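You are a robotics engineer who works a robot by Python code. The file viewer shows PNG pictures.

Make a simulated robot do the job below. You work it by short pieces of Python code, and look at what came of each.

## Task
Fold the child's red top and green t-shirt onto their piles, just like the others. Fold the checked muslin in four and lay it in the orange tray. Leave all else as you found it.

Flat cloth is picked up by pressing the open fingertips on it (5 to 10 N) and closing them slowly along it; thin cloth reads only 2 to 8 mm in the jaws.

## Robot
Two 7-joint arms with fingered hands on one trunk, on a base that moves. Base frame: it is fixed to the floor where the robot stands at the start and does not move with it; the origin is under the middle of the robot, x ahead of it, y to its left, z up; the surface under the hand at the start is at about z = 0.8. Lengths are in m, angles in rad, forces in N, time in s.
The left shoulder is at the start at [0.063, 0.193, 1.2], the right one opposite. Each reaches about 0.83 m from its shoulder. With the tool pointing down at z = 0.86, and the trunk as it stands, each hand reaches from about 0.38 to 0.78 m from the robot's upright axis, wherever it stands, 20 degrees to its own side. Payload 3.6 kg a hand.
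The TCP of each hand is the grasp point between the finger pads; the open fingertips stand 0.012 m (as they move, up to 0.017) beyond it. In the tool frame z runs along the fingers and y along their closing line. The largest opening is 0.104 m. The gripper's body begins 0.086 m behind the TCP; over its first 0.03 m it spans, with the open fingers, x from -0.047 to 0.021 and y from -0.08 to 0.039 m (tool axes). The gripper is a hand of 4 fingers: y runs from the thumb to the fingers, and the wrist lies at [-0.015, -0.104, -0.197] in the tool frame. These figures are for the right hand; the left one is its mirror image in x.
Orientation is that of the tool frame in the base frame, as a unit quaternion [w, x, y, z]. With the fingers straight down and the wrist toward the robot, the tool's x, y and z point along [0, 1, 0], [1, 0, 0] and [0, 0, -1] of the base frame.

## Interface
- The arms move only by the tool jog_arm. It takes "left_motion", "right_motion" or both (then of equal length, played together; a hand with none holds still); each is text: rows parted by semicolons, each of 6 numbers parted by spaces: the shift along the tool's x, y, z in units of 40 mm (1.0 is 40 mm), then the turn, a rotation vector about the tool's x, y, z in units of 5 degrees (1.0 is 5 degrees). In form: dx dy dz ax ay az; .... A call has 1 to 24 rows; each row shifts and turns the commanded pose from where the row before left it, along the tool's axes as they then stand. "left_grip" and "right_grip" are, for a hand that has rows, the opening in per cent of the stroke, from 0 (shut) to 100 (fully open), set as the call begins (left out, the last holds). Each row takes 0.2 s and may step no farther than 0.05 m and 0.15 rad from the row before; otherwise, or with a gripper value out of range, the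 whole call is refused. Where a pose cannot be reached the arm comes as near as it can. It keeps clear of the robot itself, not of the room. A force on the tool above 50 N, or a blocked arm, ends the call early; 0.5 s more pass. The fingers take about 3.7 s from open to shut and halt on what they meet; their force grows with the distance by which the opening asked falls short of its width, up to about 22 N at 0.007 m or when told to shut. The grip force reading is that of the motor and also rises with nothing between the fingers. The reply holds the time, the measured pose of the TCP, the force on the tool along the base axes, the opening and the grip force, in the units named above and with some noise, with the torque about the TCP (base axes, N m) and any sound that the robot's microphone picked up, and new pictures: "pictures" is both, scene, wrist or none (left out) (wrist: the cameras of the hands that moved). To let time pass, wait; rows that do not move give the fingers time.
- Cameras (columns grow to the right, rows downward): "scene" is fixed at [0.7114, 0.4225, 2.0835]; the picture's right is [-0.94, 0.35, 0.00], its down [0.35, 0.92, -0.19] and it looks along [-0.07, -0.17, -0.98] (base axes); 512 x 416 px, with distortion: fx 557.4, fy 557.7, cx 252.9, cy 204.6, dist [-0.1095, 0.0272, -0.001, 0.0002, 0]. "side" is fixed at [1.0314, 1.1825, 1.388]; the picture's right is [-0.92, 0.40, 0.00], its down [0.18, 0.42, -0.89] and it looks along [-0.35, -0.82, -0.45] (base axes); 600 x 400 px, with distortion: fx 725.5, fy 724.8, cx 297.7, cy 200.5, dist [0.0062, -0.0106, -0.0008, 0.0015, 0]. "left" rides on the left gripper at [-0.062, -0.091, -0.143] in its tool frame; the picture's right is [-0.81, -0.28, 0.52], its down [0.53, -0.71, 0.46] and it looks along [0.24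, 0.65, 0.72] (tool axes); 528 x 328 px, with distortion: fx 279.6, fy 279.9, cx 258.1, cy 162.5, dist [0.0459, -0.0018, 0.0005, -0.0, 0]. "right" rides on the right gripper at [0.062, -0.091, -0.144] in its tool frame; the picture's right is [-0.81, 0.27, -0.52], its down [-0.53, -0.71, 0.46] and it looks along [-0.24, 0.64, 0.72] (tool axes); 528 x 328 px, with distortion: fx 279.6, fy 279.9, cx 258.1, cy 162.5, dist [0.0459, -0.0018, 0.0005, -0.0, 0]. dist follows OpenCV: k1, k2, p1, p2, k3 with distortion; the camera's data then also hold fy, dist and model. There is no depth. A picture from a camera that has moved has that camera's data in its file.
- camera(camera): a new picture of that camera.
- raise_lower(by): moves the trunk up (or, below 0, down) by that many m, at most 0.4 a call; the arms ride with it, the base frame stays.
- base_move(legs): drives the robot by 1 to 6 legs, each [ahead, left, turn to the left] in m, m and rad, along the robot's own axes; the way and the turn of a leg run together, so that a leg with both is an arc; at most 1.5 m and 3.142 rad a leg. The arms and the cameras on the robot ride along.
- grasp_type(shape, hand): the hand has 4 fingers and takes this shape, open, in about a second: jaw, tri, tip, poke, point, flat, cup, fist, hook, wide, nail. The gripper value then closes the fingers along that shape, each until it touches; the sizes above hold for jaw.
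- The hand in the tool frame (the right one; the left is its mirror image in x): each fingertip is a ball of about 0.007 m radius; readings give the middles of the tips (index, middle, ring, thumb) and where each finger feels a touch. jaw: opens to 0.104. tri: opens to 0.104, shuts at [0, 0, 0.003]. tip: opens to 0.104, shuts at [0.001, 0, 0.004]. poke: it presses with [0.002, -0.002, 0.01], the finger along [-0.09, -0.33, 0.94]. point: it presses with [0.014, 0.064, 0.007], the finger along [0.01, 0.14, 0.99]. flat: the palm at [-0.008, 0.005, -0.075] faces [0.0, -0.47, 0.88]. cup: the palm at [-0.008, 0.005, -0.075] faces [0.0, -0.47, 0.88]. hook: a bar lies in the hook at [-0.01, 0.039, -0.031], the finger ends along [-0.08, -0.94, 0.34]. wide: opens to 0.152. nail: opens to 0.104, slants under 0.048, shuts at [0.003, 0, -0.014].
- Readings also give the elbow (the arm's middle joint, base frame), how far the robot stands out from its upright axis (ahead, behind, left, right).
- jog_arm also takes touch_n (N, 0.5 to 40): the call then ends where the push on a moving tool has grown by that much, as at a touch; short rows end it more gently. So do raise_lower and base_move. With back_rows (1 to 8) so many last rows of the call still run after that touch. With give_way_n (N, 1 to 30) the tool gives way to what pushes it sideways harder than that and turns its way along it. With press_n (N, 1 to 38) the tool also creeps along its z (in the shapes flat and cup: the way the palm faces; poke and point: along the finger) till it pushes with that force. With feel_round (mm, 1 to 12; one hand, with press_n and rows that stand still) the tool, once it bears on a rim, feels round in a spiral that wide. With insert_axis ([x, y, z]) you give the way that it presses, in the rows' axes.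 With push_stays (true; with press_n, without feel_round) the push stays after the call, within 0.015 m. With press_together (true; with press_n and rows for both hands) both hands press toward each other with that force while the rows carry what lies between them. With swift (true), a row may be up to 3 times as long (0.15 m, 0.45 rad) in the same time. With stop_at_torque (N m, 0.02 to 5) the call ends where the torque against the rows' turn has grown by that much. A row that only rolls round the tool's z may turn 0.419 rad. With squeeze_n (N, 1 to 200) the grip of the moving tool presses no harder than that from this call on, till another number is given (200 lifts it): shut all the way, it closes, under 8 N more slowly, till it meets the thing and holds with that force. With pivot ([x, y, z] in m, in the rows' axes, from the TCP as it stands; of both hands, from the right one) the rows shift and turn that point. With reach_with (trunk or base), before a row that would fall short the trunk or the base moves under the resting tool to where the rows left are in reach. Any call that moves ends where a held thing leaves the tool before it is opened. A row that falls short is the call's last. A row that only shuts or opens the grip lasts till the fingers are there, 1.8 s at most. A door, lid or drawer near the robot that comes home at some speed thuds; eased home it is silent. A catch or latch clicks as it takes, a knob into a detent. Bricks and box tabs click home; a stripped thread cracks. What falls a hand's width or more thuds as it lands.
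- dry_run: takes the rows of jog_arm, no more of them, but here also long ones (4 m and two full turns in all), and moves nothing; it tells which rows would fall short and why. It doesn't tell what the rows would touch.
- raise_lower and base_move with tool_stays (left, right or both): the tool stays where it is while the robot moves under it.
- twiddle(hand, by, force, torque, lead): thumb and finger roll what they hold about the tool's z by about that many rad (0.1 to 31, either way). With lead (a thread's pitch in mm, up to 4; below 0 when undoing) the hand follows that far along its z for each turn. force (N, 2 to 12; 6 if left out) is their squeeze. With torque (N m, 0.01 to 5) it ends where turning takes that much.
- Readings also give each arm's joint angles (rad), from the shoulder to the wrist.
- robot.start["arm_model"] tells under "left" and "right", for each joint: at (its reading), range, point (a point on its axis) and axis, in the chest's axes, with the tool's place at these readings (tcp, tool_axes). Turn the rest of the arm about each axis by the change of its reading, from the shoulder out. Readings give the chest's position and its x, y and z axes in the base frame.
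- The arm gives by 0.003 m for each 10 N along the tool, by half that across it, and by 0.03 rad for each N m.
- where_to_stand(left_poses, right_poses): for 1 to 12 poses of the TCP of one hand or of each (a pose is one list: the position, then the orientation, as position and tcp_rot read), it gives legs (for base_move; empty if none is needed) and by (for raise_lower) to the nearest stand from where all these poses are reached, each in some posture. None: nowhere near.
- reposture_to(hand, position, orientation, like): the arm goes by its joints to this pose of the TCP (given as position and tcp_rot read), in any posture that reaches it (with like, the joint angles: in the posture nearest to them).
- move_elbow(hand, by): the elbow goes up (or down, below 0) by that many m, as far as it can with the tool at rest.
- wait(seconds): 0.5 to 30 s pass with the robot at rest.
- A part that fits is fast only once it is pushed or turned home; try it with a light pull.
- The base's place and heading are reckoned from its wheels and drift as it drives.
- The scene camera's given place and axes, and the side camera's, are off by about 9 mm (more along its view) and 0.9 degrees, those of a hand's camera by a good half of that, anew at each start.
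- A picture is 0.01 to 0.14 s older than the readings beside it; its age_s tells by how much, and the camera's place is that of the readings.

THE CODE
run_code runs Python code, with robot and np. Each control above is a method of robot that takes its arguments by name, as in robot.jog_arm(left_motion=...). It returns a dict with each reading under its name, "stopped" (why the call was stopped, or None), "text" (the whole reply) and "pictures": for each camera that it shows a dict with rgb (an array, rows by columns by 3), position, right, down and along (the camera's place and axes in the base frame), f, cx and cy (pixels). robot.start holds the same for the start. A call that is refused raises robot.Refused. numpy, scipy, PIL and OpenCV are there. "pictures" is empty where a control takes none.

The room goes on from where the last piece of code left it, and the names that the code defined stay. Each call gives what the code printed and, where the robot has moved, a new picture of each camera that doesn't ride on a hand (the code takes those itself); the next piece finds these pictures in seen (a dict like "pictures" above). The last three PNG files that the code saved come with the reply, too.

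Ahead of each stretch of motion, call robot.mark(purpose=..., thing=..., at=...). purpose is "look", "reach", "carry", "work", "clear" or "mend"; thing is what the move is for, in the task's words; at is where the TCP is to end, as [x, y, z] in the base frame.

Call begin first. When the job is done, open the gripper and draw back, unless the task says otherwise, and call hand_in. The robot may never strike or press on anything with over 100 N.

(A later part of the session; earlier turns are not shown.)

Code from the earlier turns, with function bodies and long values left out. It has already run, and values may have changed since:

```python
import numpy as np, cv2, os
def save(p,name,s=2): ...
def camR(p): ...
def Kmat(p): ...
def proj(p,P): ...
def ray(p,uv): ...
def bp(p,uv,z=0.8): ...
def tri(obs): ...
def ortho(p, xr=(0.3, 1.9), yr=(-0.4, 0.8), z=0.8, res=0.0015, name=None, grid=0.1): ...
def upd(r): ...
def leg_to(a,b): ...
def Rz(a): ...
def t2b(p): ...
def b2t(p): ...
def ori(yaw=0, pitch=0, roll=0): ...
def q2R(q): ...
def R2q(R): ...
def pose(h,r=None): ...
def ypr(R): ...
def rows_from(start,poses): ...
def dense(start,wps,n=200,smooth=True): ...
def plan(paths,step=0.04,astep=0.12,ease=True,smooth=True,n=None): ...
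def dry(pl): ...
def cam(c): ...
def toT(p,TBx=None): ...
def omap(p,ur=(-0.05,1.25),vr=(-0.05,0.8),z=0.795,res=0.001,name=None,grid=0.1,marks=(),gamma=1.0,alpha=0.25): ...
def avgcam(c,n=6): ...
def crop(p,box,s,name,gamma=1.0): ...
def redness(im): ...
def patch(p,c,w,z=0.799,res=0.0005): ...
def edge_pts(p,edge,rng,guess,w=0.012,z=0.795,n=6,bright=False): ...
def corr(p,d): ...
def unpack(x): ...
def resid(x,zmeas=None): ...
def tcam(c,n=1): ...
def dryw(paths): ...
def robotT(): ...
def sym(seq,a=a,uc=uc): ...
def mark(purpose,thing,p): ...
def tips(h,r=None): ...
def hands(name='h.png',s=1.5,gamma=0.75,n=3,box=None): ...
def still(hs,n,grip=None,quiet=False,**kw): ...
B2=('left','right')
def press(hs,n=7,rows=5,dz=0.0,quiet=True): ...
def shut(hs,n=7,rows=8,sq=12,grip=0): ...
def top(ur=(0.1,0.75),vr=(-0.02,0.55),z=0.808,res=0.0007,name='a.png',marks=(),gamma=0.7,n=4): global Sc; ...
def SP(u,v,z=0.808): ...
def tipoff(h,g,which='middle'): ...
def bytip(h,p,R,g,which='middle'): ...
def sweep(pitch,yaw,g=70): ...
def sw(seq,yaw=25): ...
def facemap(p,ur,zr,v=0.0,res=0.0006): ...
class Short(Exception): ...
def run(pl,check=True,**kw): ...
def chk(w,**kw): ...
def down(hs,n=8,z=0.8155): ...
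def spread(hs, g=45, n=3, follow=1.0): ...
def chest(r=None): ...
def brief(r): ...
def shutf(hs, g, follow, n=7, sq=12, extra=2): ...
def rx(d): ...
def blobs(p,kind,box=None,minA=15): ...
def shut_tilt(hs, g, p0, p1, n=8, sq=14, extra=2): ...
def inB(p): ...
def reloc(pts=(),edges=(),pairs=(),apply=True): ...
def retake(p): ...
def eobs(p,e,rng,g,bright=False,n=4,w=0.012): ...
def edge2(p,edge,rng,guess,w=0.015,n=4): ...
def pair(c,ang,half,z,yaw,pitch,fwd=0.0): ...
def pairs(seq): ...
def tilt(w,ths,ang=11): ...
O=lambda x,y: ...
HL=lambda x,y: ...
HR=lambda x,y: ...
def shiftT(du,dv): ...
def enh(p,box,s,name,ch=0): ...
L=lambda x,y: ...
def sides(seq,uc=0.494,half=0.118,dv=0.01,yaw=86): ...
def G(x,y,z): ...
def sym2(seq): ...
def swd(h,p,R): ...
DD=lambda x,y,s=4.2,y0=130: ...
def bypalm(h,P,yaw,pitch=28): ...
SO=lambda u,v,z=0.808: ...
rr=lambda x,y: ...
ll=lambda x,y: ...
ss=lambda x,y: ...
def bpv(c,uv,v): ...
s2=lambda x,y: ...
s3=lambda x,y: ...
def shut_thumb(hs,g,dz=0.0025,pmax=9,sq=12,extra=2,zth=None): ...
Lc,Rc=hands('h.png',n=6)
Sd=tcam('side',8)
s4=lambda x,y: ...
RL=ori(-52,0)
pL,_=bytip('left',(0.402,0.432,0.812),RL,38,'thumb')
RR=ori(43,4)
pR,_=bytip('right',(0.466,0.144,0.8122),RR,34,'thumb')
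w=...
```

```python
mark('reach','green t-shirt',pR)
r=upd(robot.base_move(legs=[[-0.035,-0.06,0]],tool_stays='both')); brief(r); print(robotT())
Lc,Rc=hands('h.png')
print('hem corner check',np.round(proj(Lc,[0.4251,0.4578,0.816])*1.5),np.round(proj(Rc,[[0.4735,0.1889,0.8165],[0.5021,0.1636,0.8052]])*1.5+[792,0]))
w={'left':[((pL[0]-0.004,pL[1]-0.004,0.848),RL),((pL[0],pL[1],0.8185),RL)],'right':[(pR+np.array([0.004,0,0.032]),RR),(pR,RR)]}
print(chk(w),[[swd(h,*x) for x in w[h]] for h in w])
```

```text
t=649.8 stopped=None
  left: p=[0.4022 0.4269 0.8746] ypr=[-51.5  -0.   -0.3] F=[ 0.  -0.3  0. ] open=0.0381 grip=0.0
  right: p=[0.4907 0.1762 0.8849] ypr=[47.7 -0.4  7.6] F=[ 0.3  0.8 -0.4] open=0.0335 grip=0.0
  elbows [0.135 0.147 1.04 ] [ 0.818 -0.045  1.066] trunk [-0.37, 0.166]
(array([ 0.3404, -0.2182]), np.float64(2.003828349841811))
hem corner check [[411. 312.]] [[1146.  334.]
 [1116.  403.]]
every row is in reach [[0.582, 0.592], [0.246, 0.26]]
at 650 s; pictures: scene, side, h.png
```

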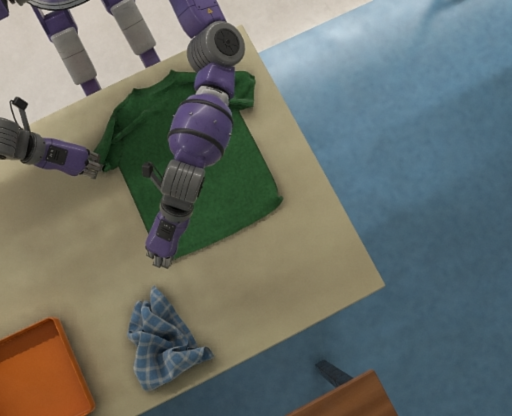

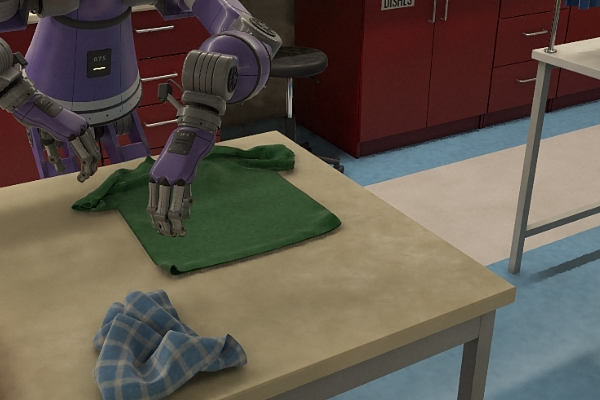

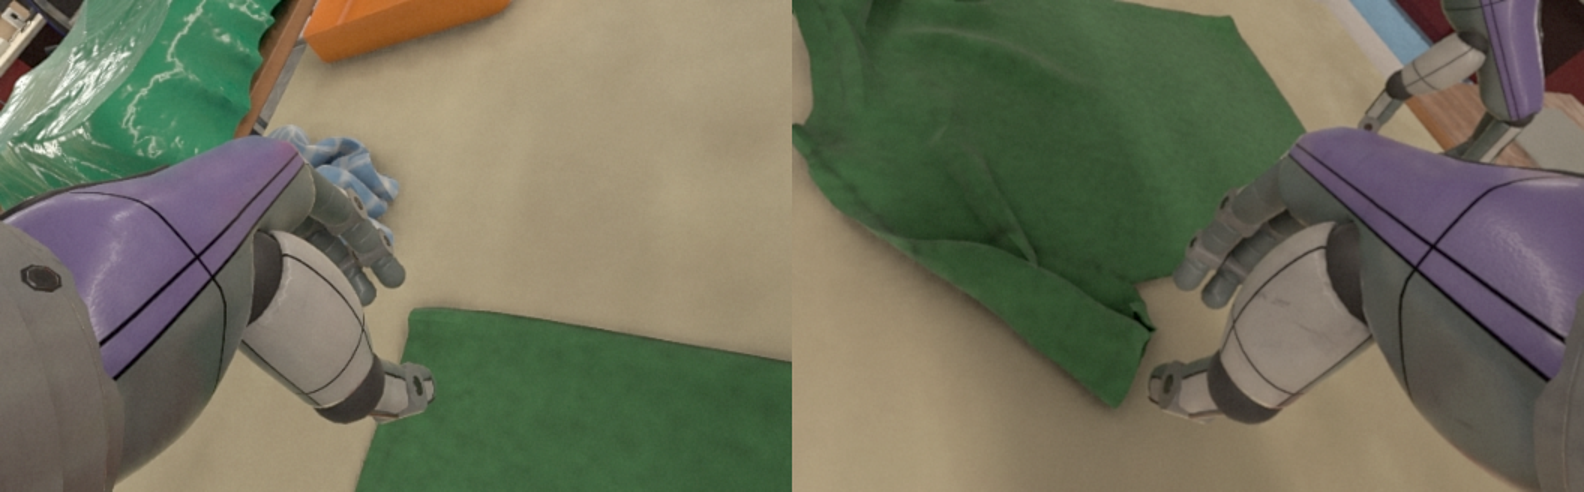

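```python
run(plan(w,step=0.02),hold=1)
down(['left'],6,z=0.8145)
for h in B2: print(np.round(tips(h),4))
Lc,Rc=hands('h.png'); Sd=tcam('side',6); enh(Sd,(40,140,230,290),6,'s.png')
```

```text
t=652.0 stopped=None
  left: p=[0.4234 0.4492 0.8182] ypr=[-52.    0.1   0.1] F=[ 0.1 -0.1  0.1] open=0.0381 grip=0.1
  right: p=[0.4492 0.1622 0.8168] ypr=[42.8  4.1 -0.1] F=[-0.1  0.5  0.1] open=0.0335 grip=0.1 
  left joints allow a turn about the tool's z of: [0.0, -1.222] | right joints allow a turn about the tool's z of: [0.175, -4.014]
  elbows [0.19  0.147 1.049] [ 0.799 -0.046  1.009] trunk [-0.37, 0.166]
press left p [0.4233 0.4495 0.8127] F [ 0.2 -0.1  5.7] centre of load (tool) [ 0.002 -0.029 -0.   ] None
[[0.4479 0.4613 0.8082]
 [0.4377 0.4753 0.8086]
 [0.4277 0.4869 0.8123]
 [0.4006 0.4326 0.8104]]
[[0.4285 0.1756 0.8148]
 [0.4412 0.1868 0.8147]
 [0.4517 0.1986 0.8181]
 [0.4668 0.144  0.8121]]
at 653 s; pictures: scene, side, h.png, s.png
```

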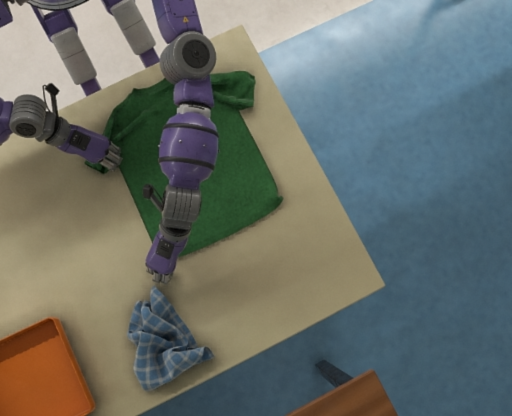

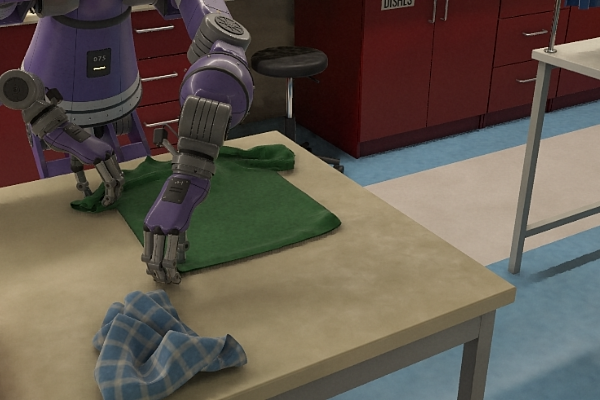

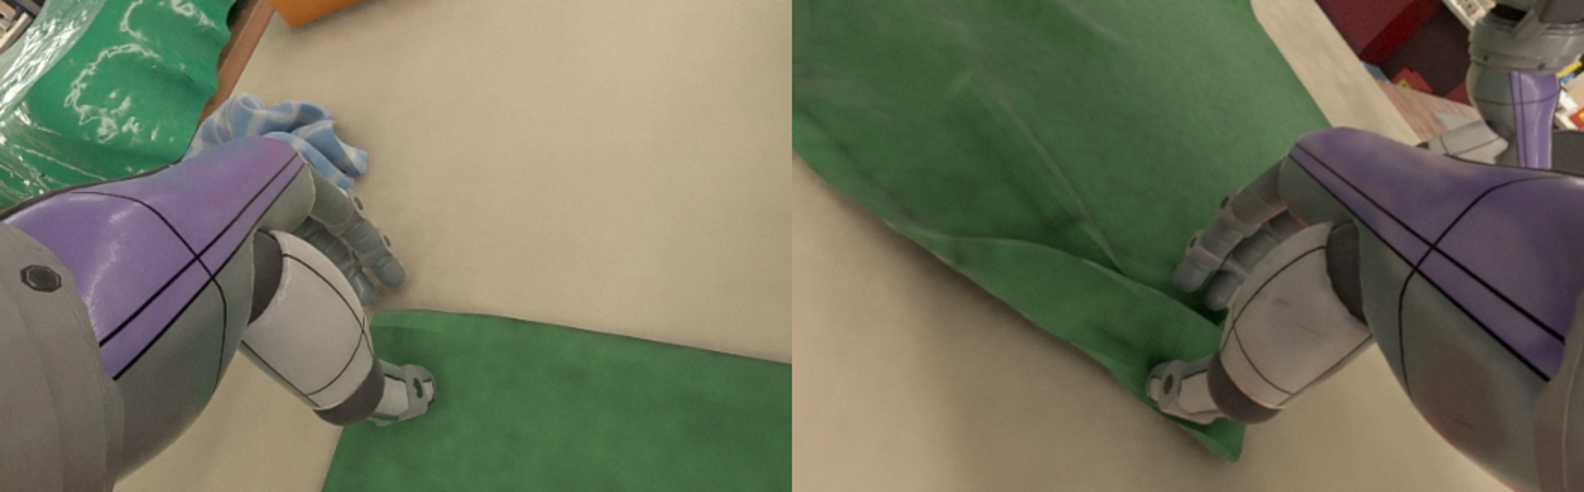

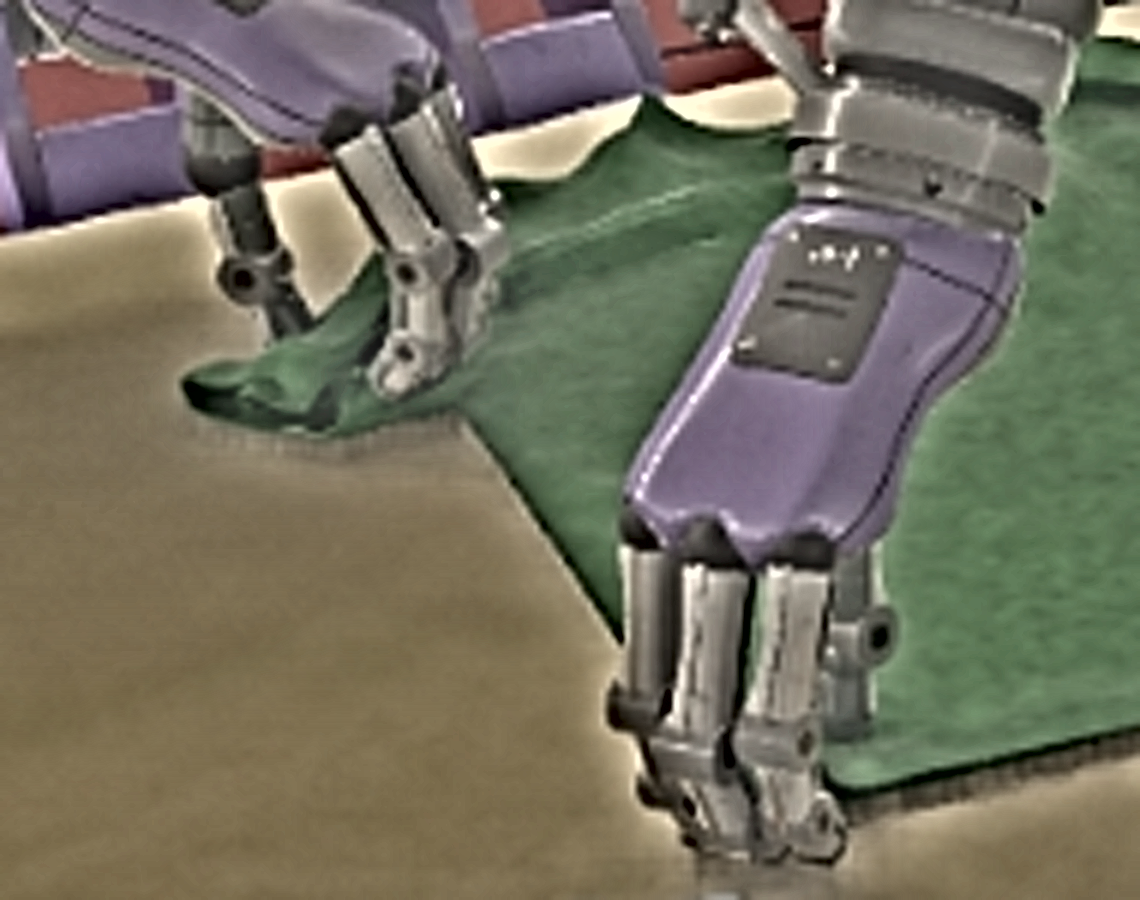

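```python
mark('work','green t-shirt',(0.235,0.125,0.835))
shutf(['left'],38,-0.8,n=6,sq=12)
shut_thumb(['right'],34,dz=0.002,pmax=6,zth=0.8115,extra=3)
pl_,Rl=pose('left'); pr_,Rr=pose('right')
w={'left':[(pl_+np.array([0,0,0.008]),Rl),(pl_+np.array([-0.002,0,0.018]),Rl)],'right':[(pr_+np.array([0.004,-0.004,0.015]),rx(-5)*Rr),((0.474,0.125,0.848),rx(-14)*ori(52,4))]}
print(chk(w),[[swd(h,*x) for x in w[h]] for h in w])
run(plan(w,step=0.015))
Lc,Rc=hands('h.png'); Sd=tcam('side',6); enh(Sd,(40,140,230,290),6,'s.png')
```

```text
shut left p [0.4118 0.4393 0.8128] open 0.0 grip 11.5 F [0.0, -1.2, 5.3] tips [[-0.009, 0.0023, 0.0041], [0.0107, 0.0021, 0.0048], [0.0265, -0.0002, 0.0001], [0.0023, -0.0087, 0.0039]] None 
shut right p [0.4614 0.149  0.8158] [43.   5.6  0.1] open 0.0 grip 12.0 F [-0.4, 0.5, 1.4] None
every row is in reach [[0.579, 0.576], [0.25, 0.271]]
t=659.1 stopped=None
  left: p=[0.4085 0.4393 0.8276] ypr=[-52.    0.1   0.1] F=[ 0.3 -0.6  0. ] open=0.0 grip=12.1
  right: p=[0.4736 0.1253 0.8478] ypr=[52.1 -4.2 10.9] F=[ 0.2  1.6 -0.4] open=0.0 grip=11.3 
  left joints allow a turn about the tool's z of: [0.175, -1.571] | right joints allow a turn about the tool's z of: [0.175, -3.665]
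  elbows [0.154 0.148 1.042] [ 0.817 -0.05   1.055] trunk [-0.37, 0.166]
at 659 s; pictures: scene, side, h.png, s.png
```

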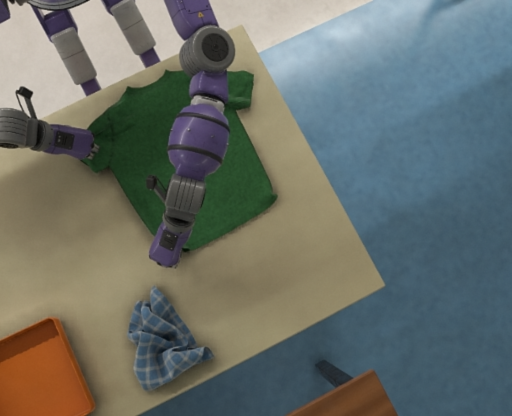

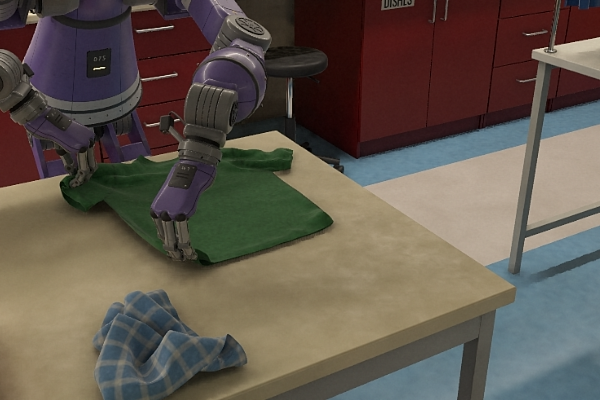

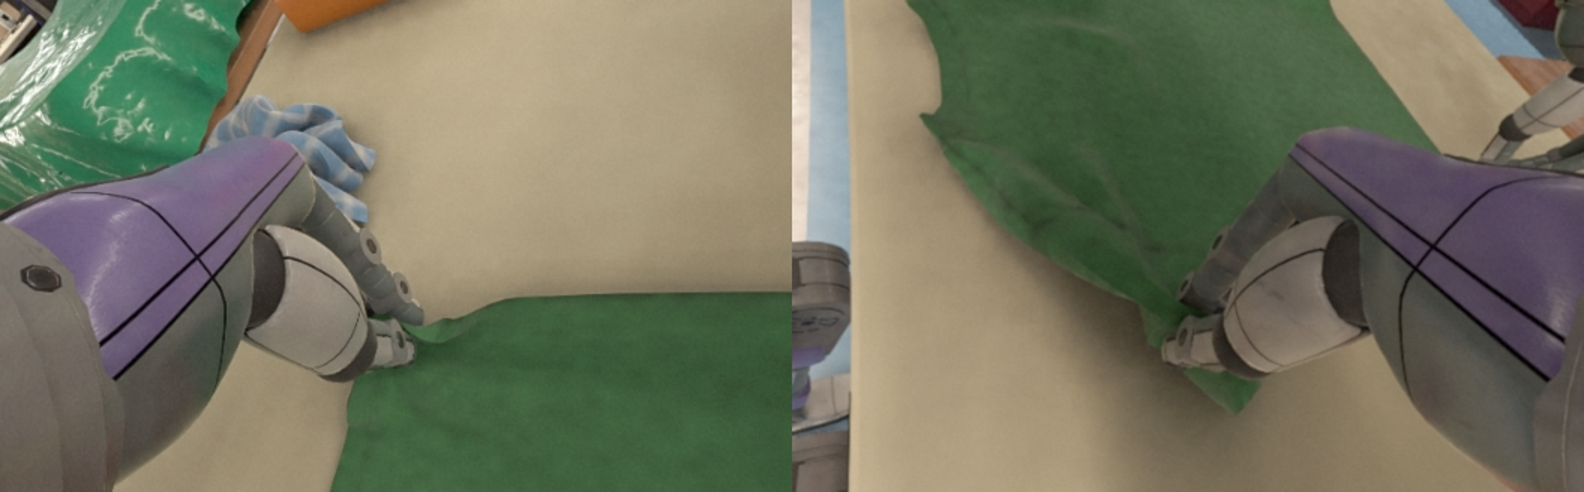

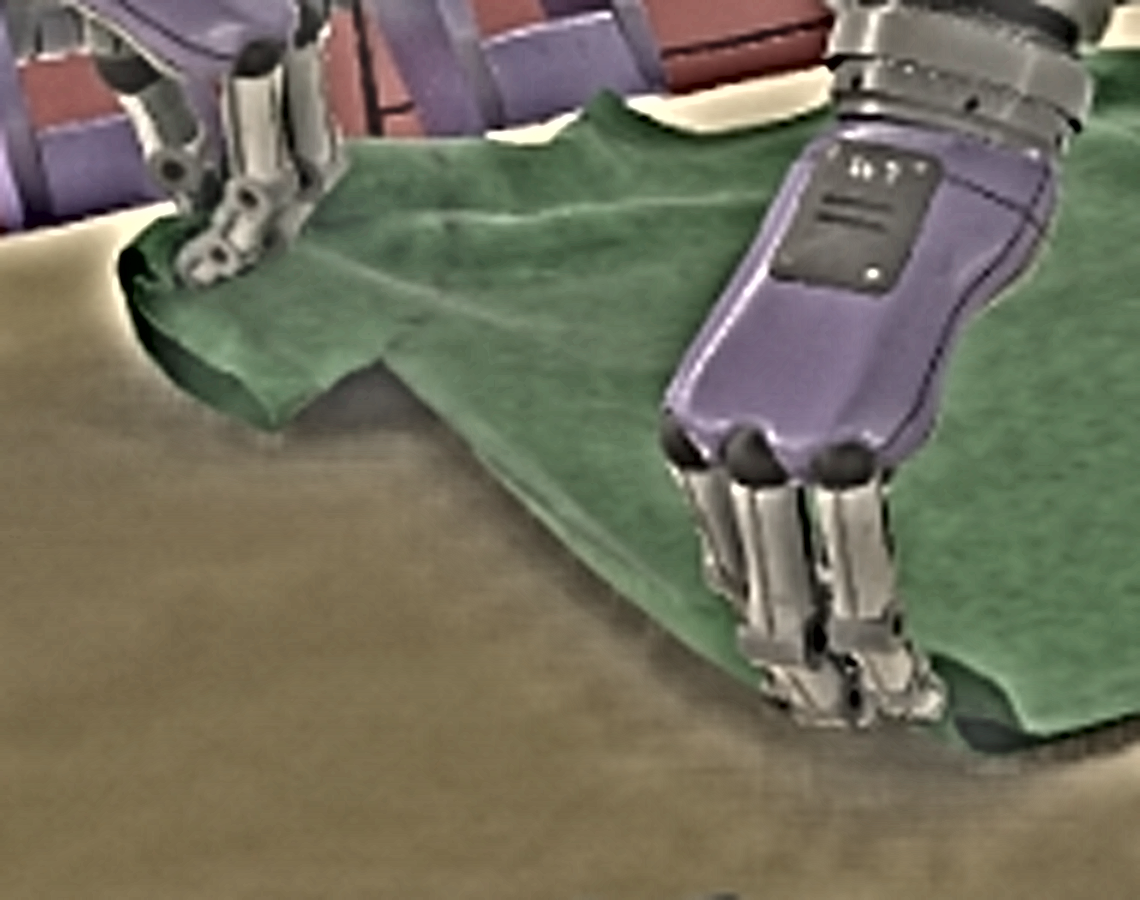

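```python
top(ur=(0,0.58),vr=(0,0.5),z=0.808,res=0.00055,name='a.png',n=8)
print('side R (left cam)',[np.round(bp(*HL(*q),0.812),3).tolist() for q in [(520,297),(790,292)]],'hem',np.round(bp(*HL(333,488),0.806),3))
print('neck tip R',np.round(bp(*HR(920,115),0.815),3))
Sd=tcam('side',6); enh(Sd,(50,110,370,300),4.5,'s.png')
```

```text
side R (left cam) [[0.432, 0.392, 0.812], [0.443, 0.313, 0.812]] hem [0.338 0.461 0.806]
neck tip R [0.325 0.034 0.815]
at 659 s; pictures: a.png, s.png
```

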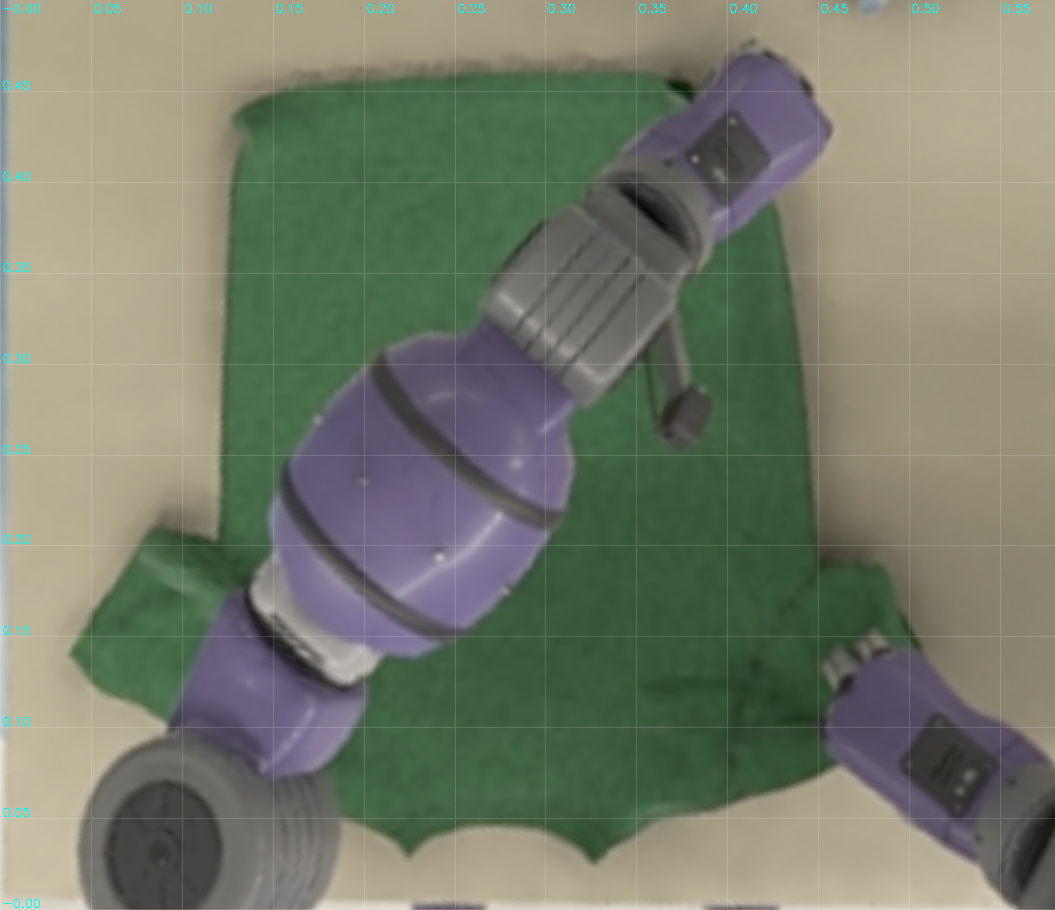

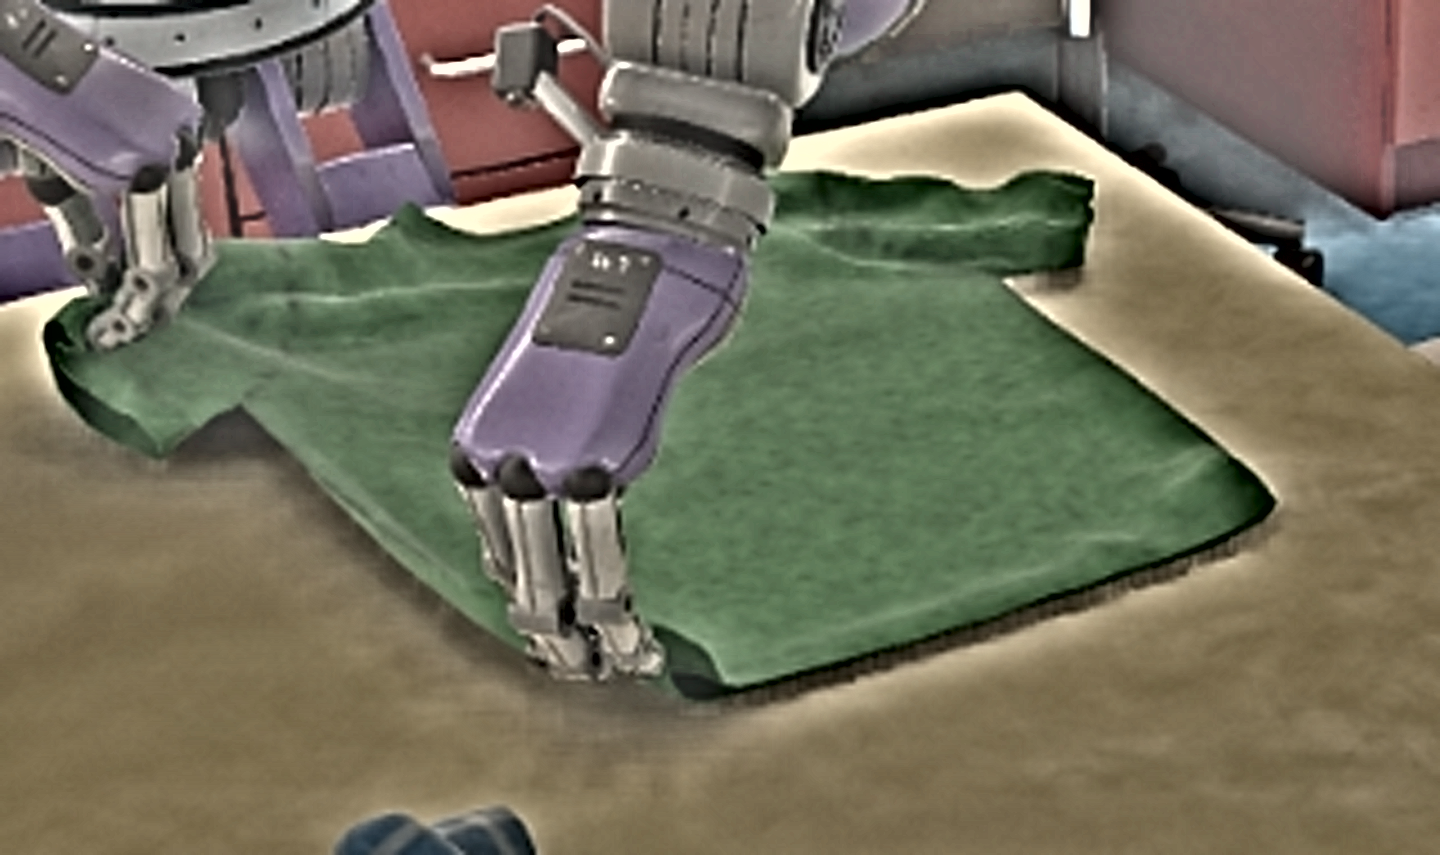

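```python
w={'right':[((0.436,0.129,0.882),rx(-14)*ori(66,0)),((0.365,0.131,0.908),rx(-10)*ori(82,-4)),((0.295,0.131,0.884),rx(-4)*ori(96,-9)),((0.266,0.131,0.842),ori(104,-12))],
   'left':[((0.392,0.438,0.840),ori(-54,7)),((0.369,0.438,0.847),ori(-57,15)),((0.350,0.438,0.841),ori(-60,24)),((0.342,0.438,0.832),ori(-62,30))]}
print(chk(w),[[swd(h,*x) for x in w[h]] for h in w])
mark('work','green t-shirt',w['right'][-1][0])
run(plan(w,step=0.025))
Lc,Rc=hands('h.png'); top(ur=(0,0.58),vr=(0,0.5),z=0.812,res=0.00055,name='a.png')
Sd=tcam('side',6); enh(Sd,(50,110,370,300),4.5,'s.png')
```

```text
every row is in reach [[0.292, 0.316, 0.349, 0.371], [0.556, 0.542, 0.54, 0.547]]
t=662.1 stopped=None
  left: p=[0.3423 0.4381 0.8325] ypr=[-61.8  30.   -0.1] F=[-0.9 -0.4  0.4] open=0.0 grip=11.1
  right: p=[0.2657 0.1309 0.8408] ypr=[104.  -12.1  -0.1] F=[ 0.1  0.8 -0.2] open=0.0 grip=11.6 
  left joints allow a turn about the tool's z of: [0.524, -0.175] | right joints allow a turn about the tool's z of: [1.396, -2.443]
  elbows [0.056 0.096 0.963] [0.6   0.127 0.984] trunk [-0.37, 0.166]
at 662 s; pictures: scene, side, h.png, a.png, s.png
```

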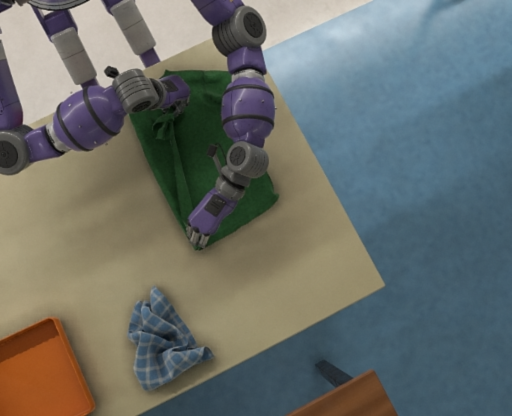

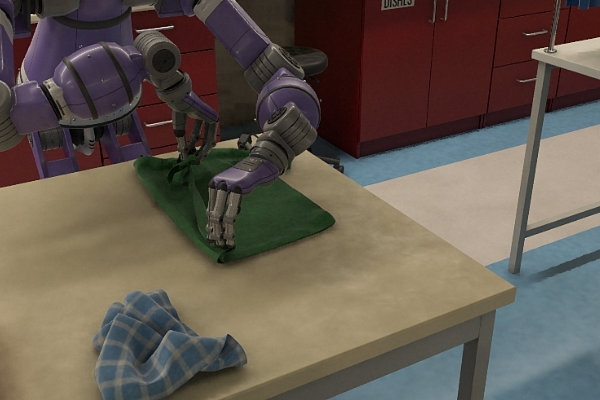

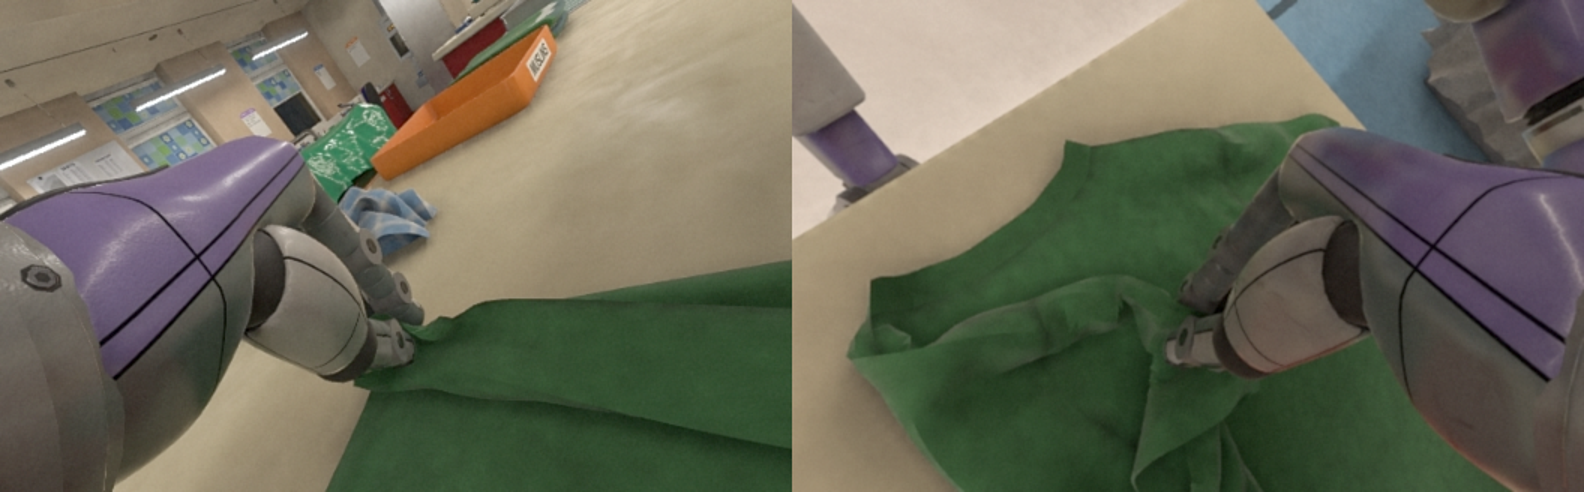

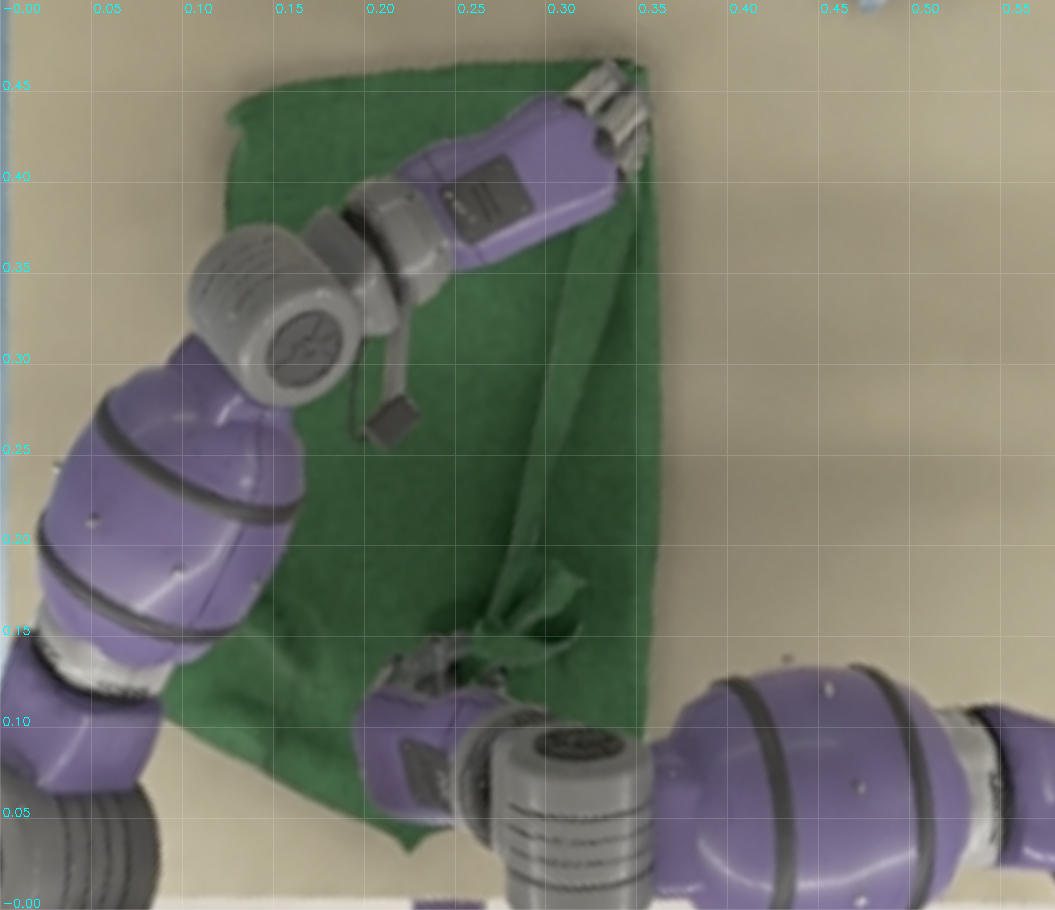

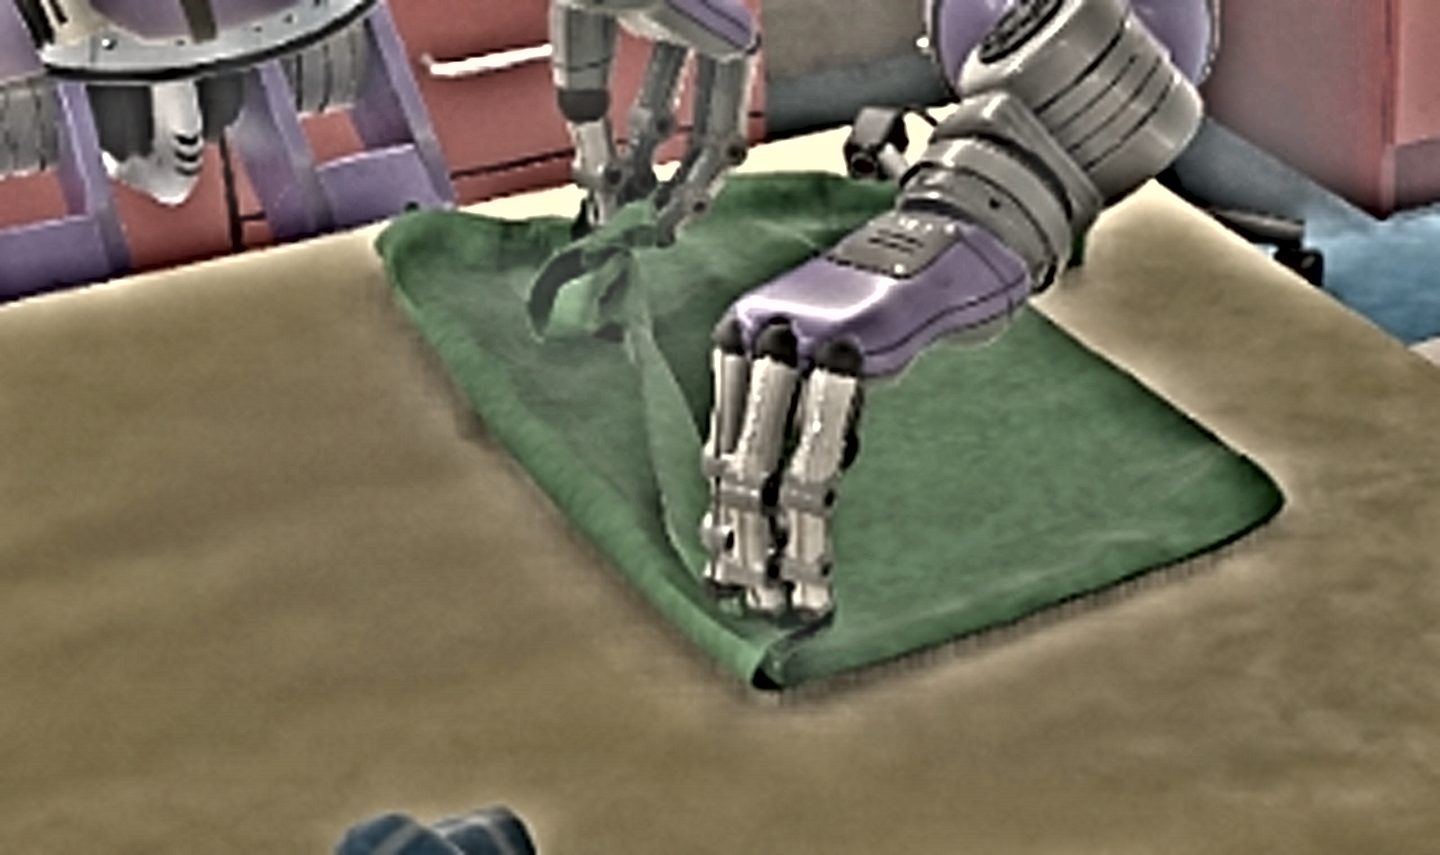

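```python
mark('clear','green t-shirt',(0.20,0.16,0.90))
tl=tips('left'); tr=tips('right'); print(np.round(tl,3),np.round(tr,3))
g=30
R1=ori(-64,16); R2=ori(104,-4)
a=bytip('left',(tl[1][0]+0.002,tl[1][1],0.830),R1,g); b=bytip('right',(tr[3][0]+0.002,tr[3][1],0.835),R2,g,'thumb')
run(plan({'left':[a],'right':[b]},n=6,ease=False),grip={'left':g,'right':g},quiet=True)
R3=ori(-64,4)
w={'left':[(a[0]+np.array([-0.02,0,0.002]),ori(-64,8)),(a[0]+np.array([-0.04,-0.002,0.012]),R3),(a[0]+np.array([-0.075,-0.01,0.07]),R3)],
   'right':[(b[0]+np.array([-0.015,0.002,0.003]),R2),(b[0]+np.array([-0.025,0.004,0.02]),R2),((0.25,0.16,0.91),ori(95,-2))]}
print(chk(w))
run(plan(w,step=0.022))
Lc,Rc=hands('h.png'); top(ur=(0,0.58),vr=(0,0.5),z=0.812,res=0.00055,name='a.png')
Sd=tcam('side',6); enh(Sd,(100,120,350,280),5.5,'s.png')
```

```text
[[0.349 0.433 0.83 ]
 [0.341 0.45  0.829]
 [0.33  0.461 0.832]
 [0.336 0.438 0.825]] [[0.264 0.126 0.836]
 [0.26  0.141 0.835]
 [0.26  0.157 0.841]
 [0.274 0.135 0.839]]
every row is in reach
t=665.8 stopped=None
  left: p=[0.2521 0.4193 0.8973] ypr=[-63.9   4.1  -0.1] F=[-0.  -0.2  0. ] open=0.0327 grip=0.1
  right: p=[0.2504 0.1597 0.9102] ypr=[95.3 -1.8  0.3] F=[-0.   0.6 -0.4] open=0.0308 grip=0.0 
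  left joints allow a turn about the tool's z of: [0.524, -2.793] | right joints allow a turn about the tool's z of: [2.793, -2.967]
  elbows [0.014 0.122 1.053] [0.609 0.131 1.   ] trunk [-0.37, 0.166]
at 666 s; pictures: scene, side, h.png, a.png, s.png
```

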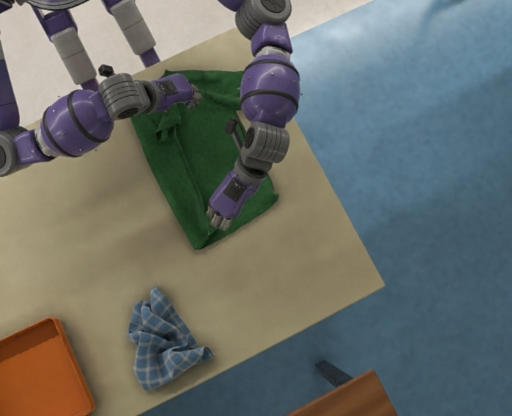

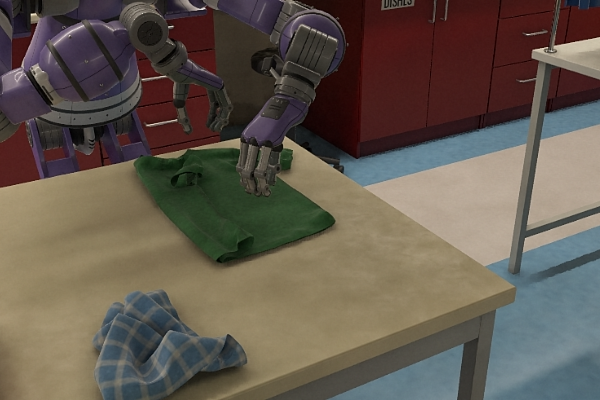

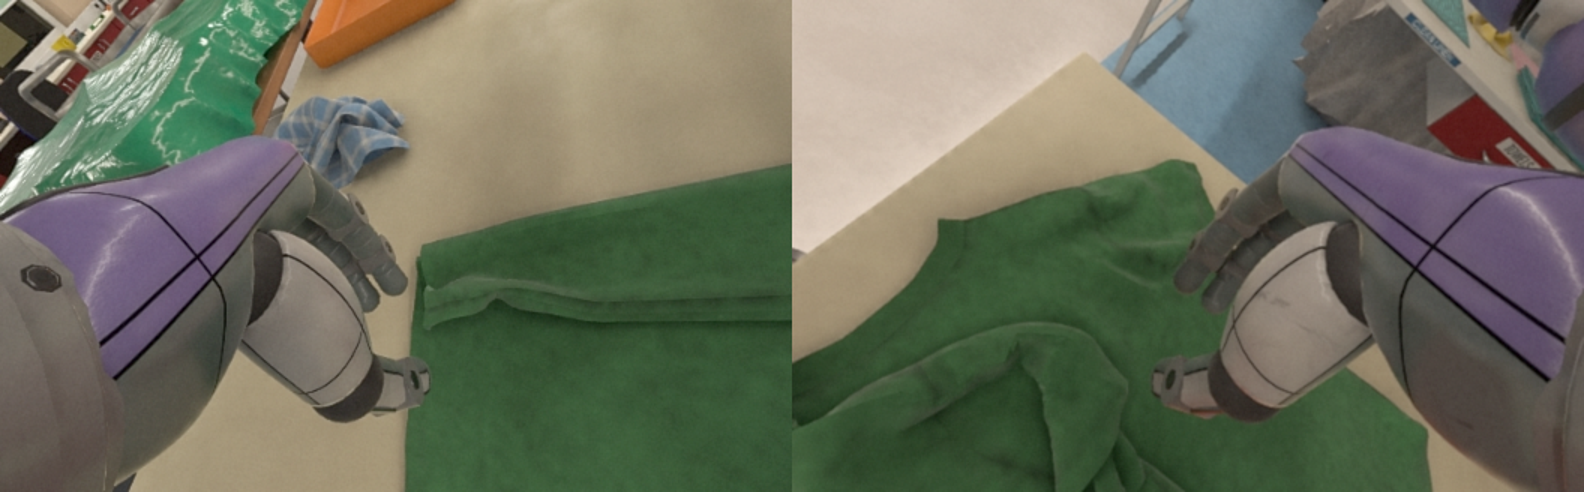

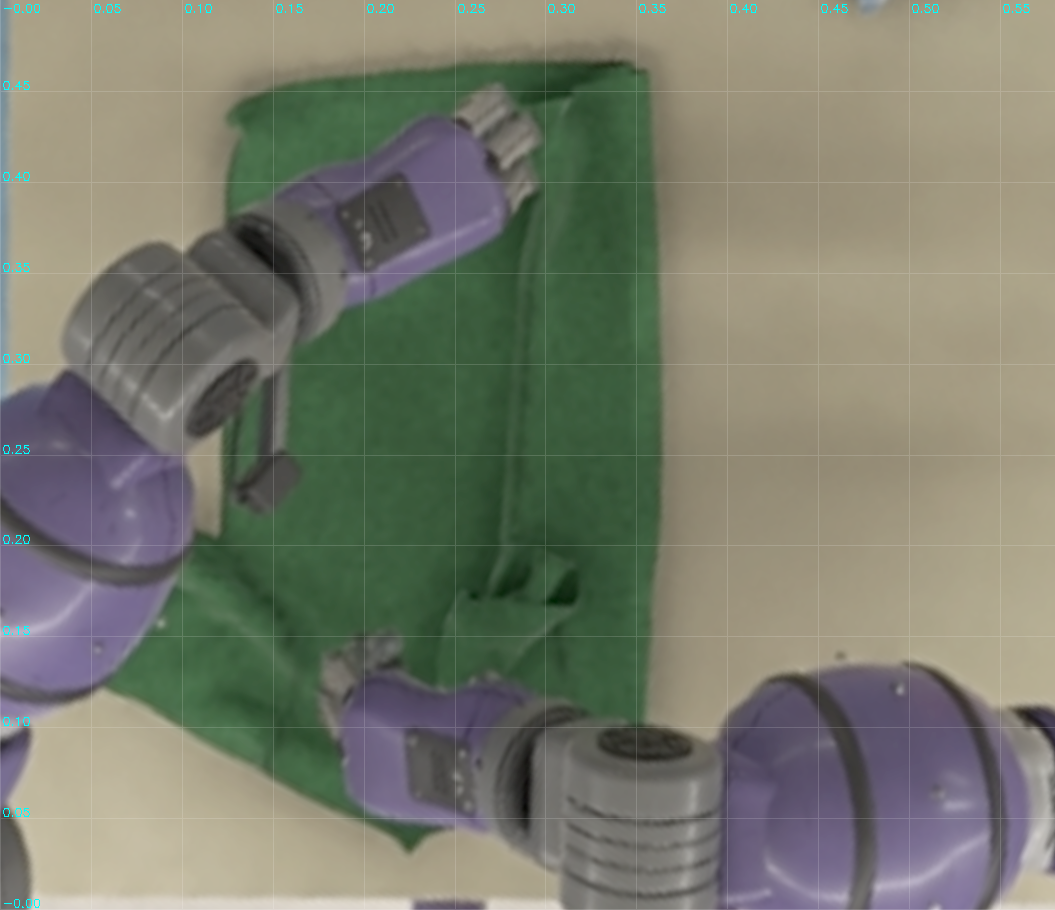

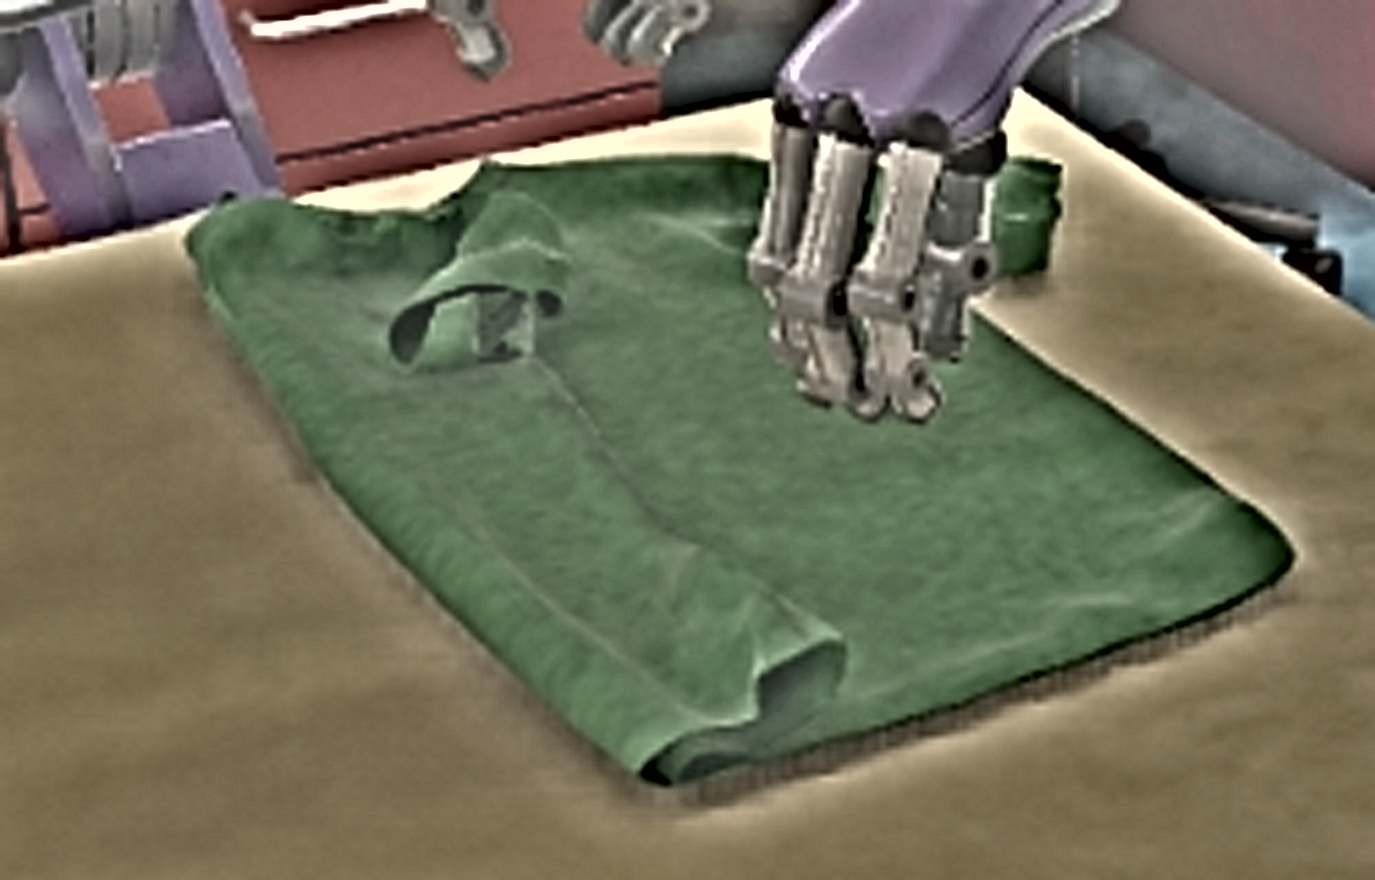

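```python
s5=lambda x,y:(Sd,np.array([x/5.5+100,y/5.5+120]))
Sc=tcam('scene',8)
for nm,o in dict(loopR=[SO(0.317,0.170,0.812),s5(392,335)],top=[SO(0.25,0.172,0.812),s5(560,300)],bot=[SO(0.295,0.197,0.812),s5(480,350)],mid=[SO(0.285,0.170,0.812),s5(470,288)]).items():
    X,e=tri(o); print(nm,np.round(X,4),np.round(e,4))
enh(Sd,(155,145,215,200),18,'s.png'); omap(Sc,ur=(0.2,0.38),vr=(0.08,0.24),z=0.82,res=0.0002,name='a.png',grid=0.02,gamma=0.6,alpha=0.12);
```

```text
loopR [0.3162 0.1723 0.8172] [0.0008 0.0008]
top [0.2518 0.1723 0.815 ] [0.0018 0.0018]
bot [0.2947 0.199  0.8173] [0.0004 0.0004]
mid [0.2863 0.1758 0.829 ] [0.0011 0.0011]
at 666 s; pictures: s.png, a.png
```

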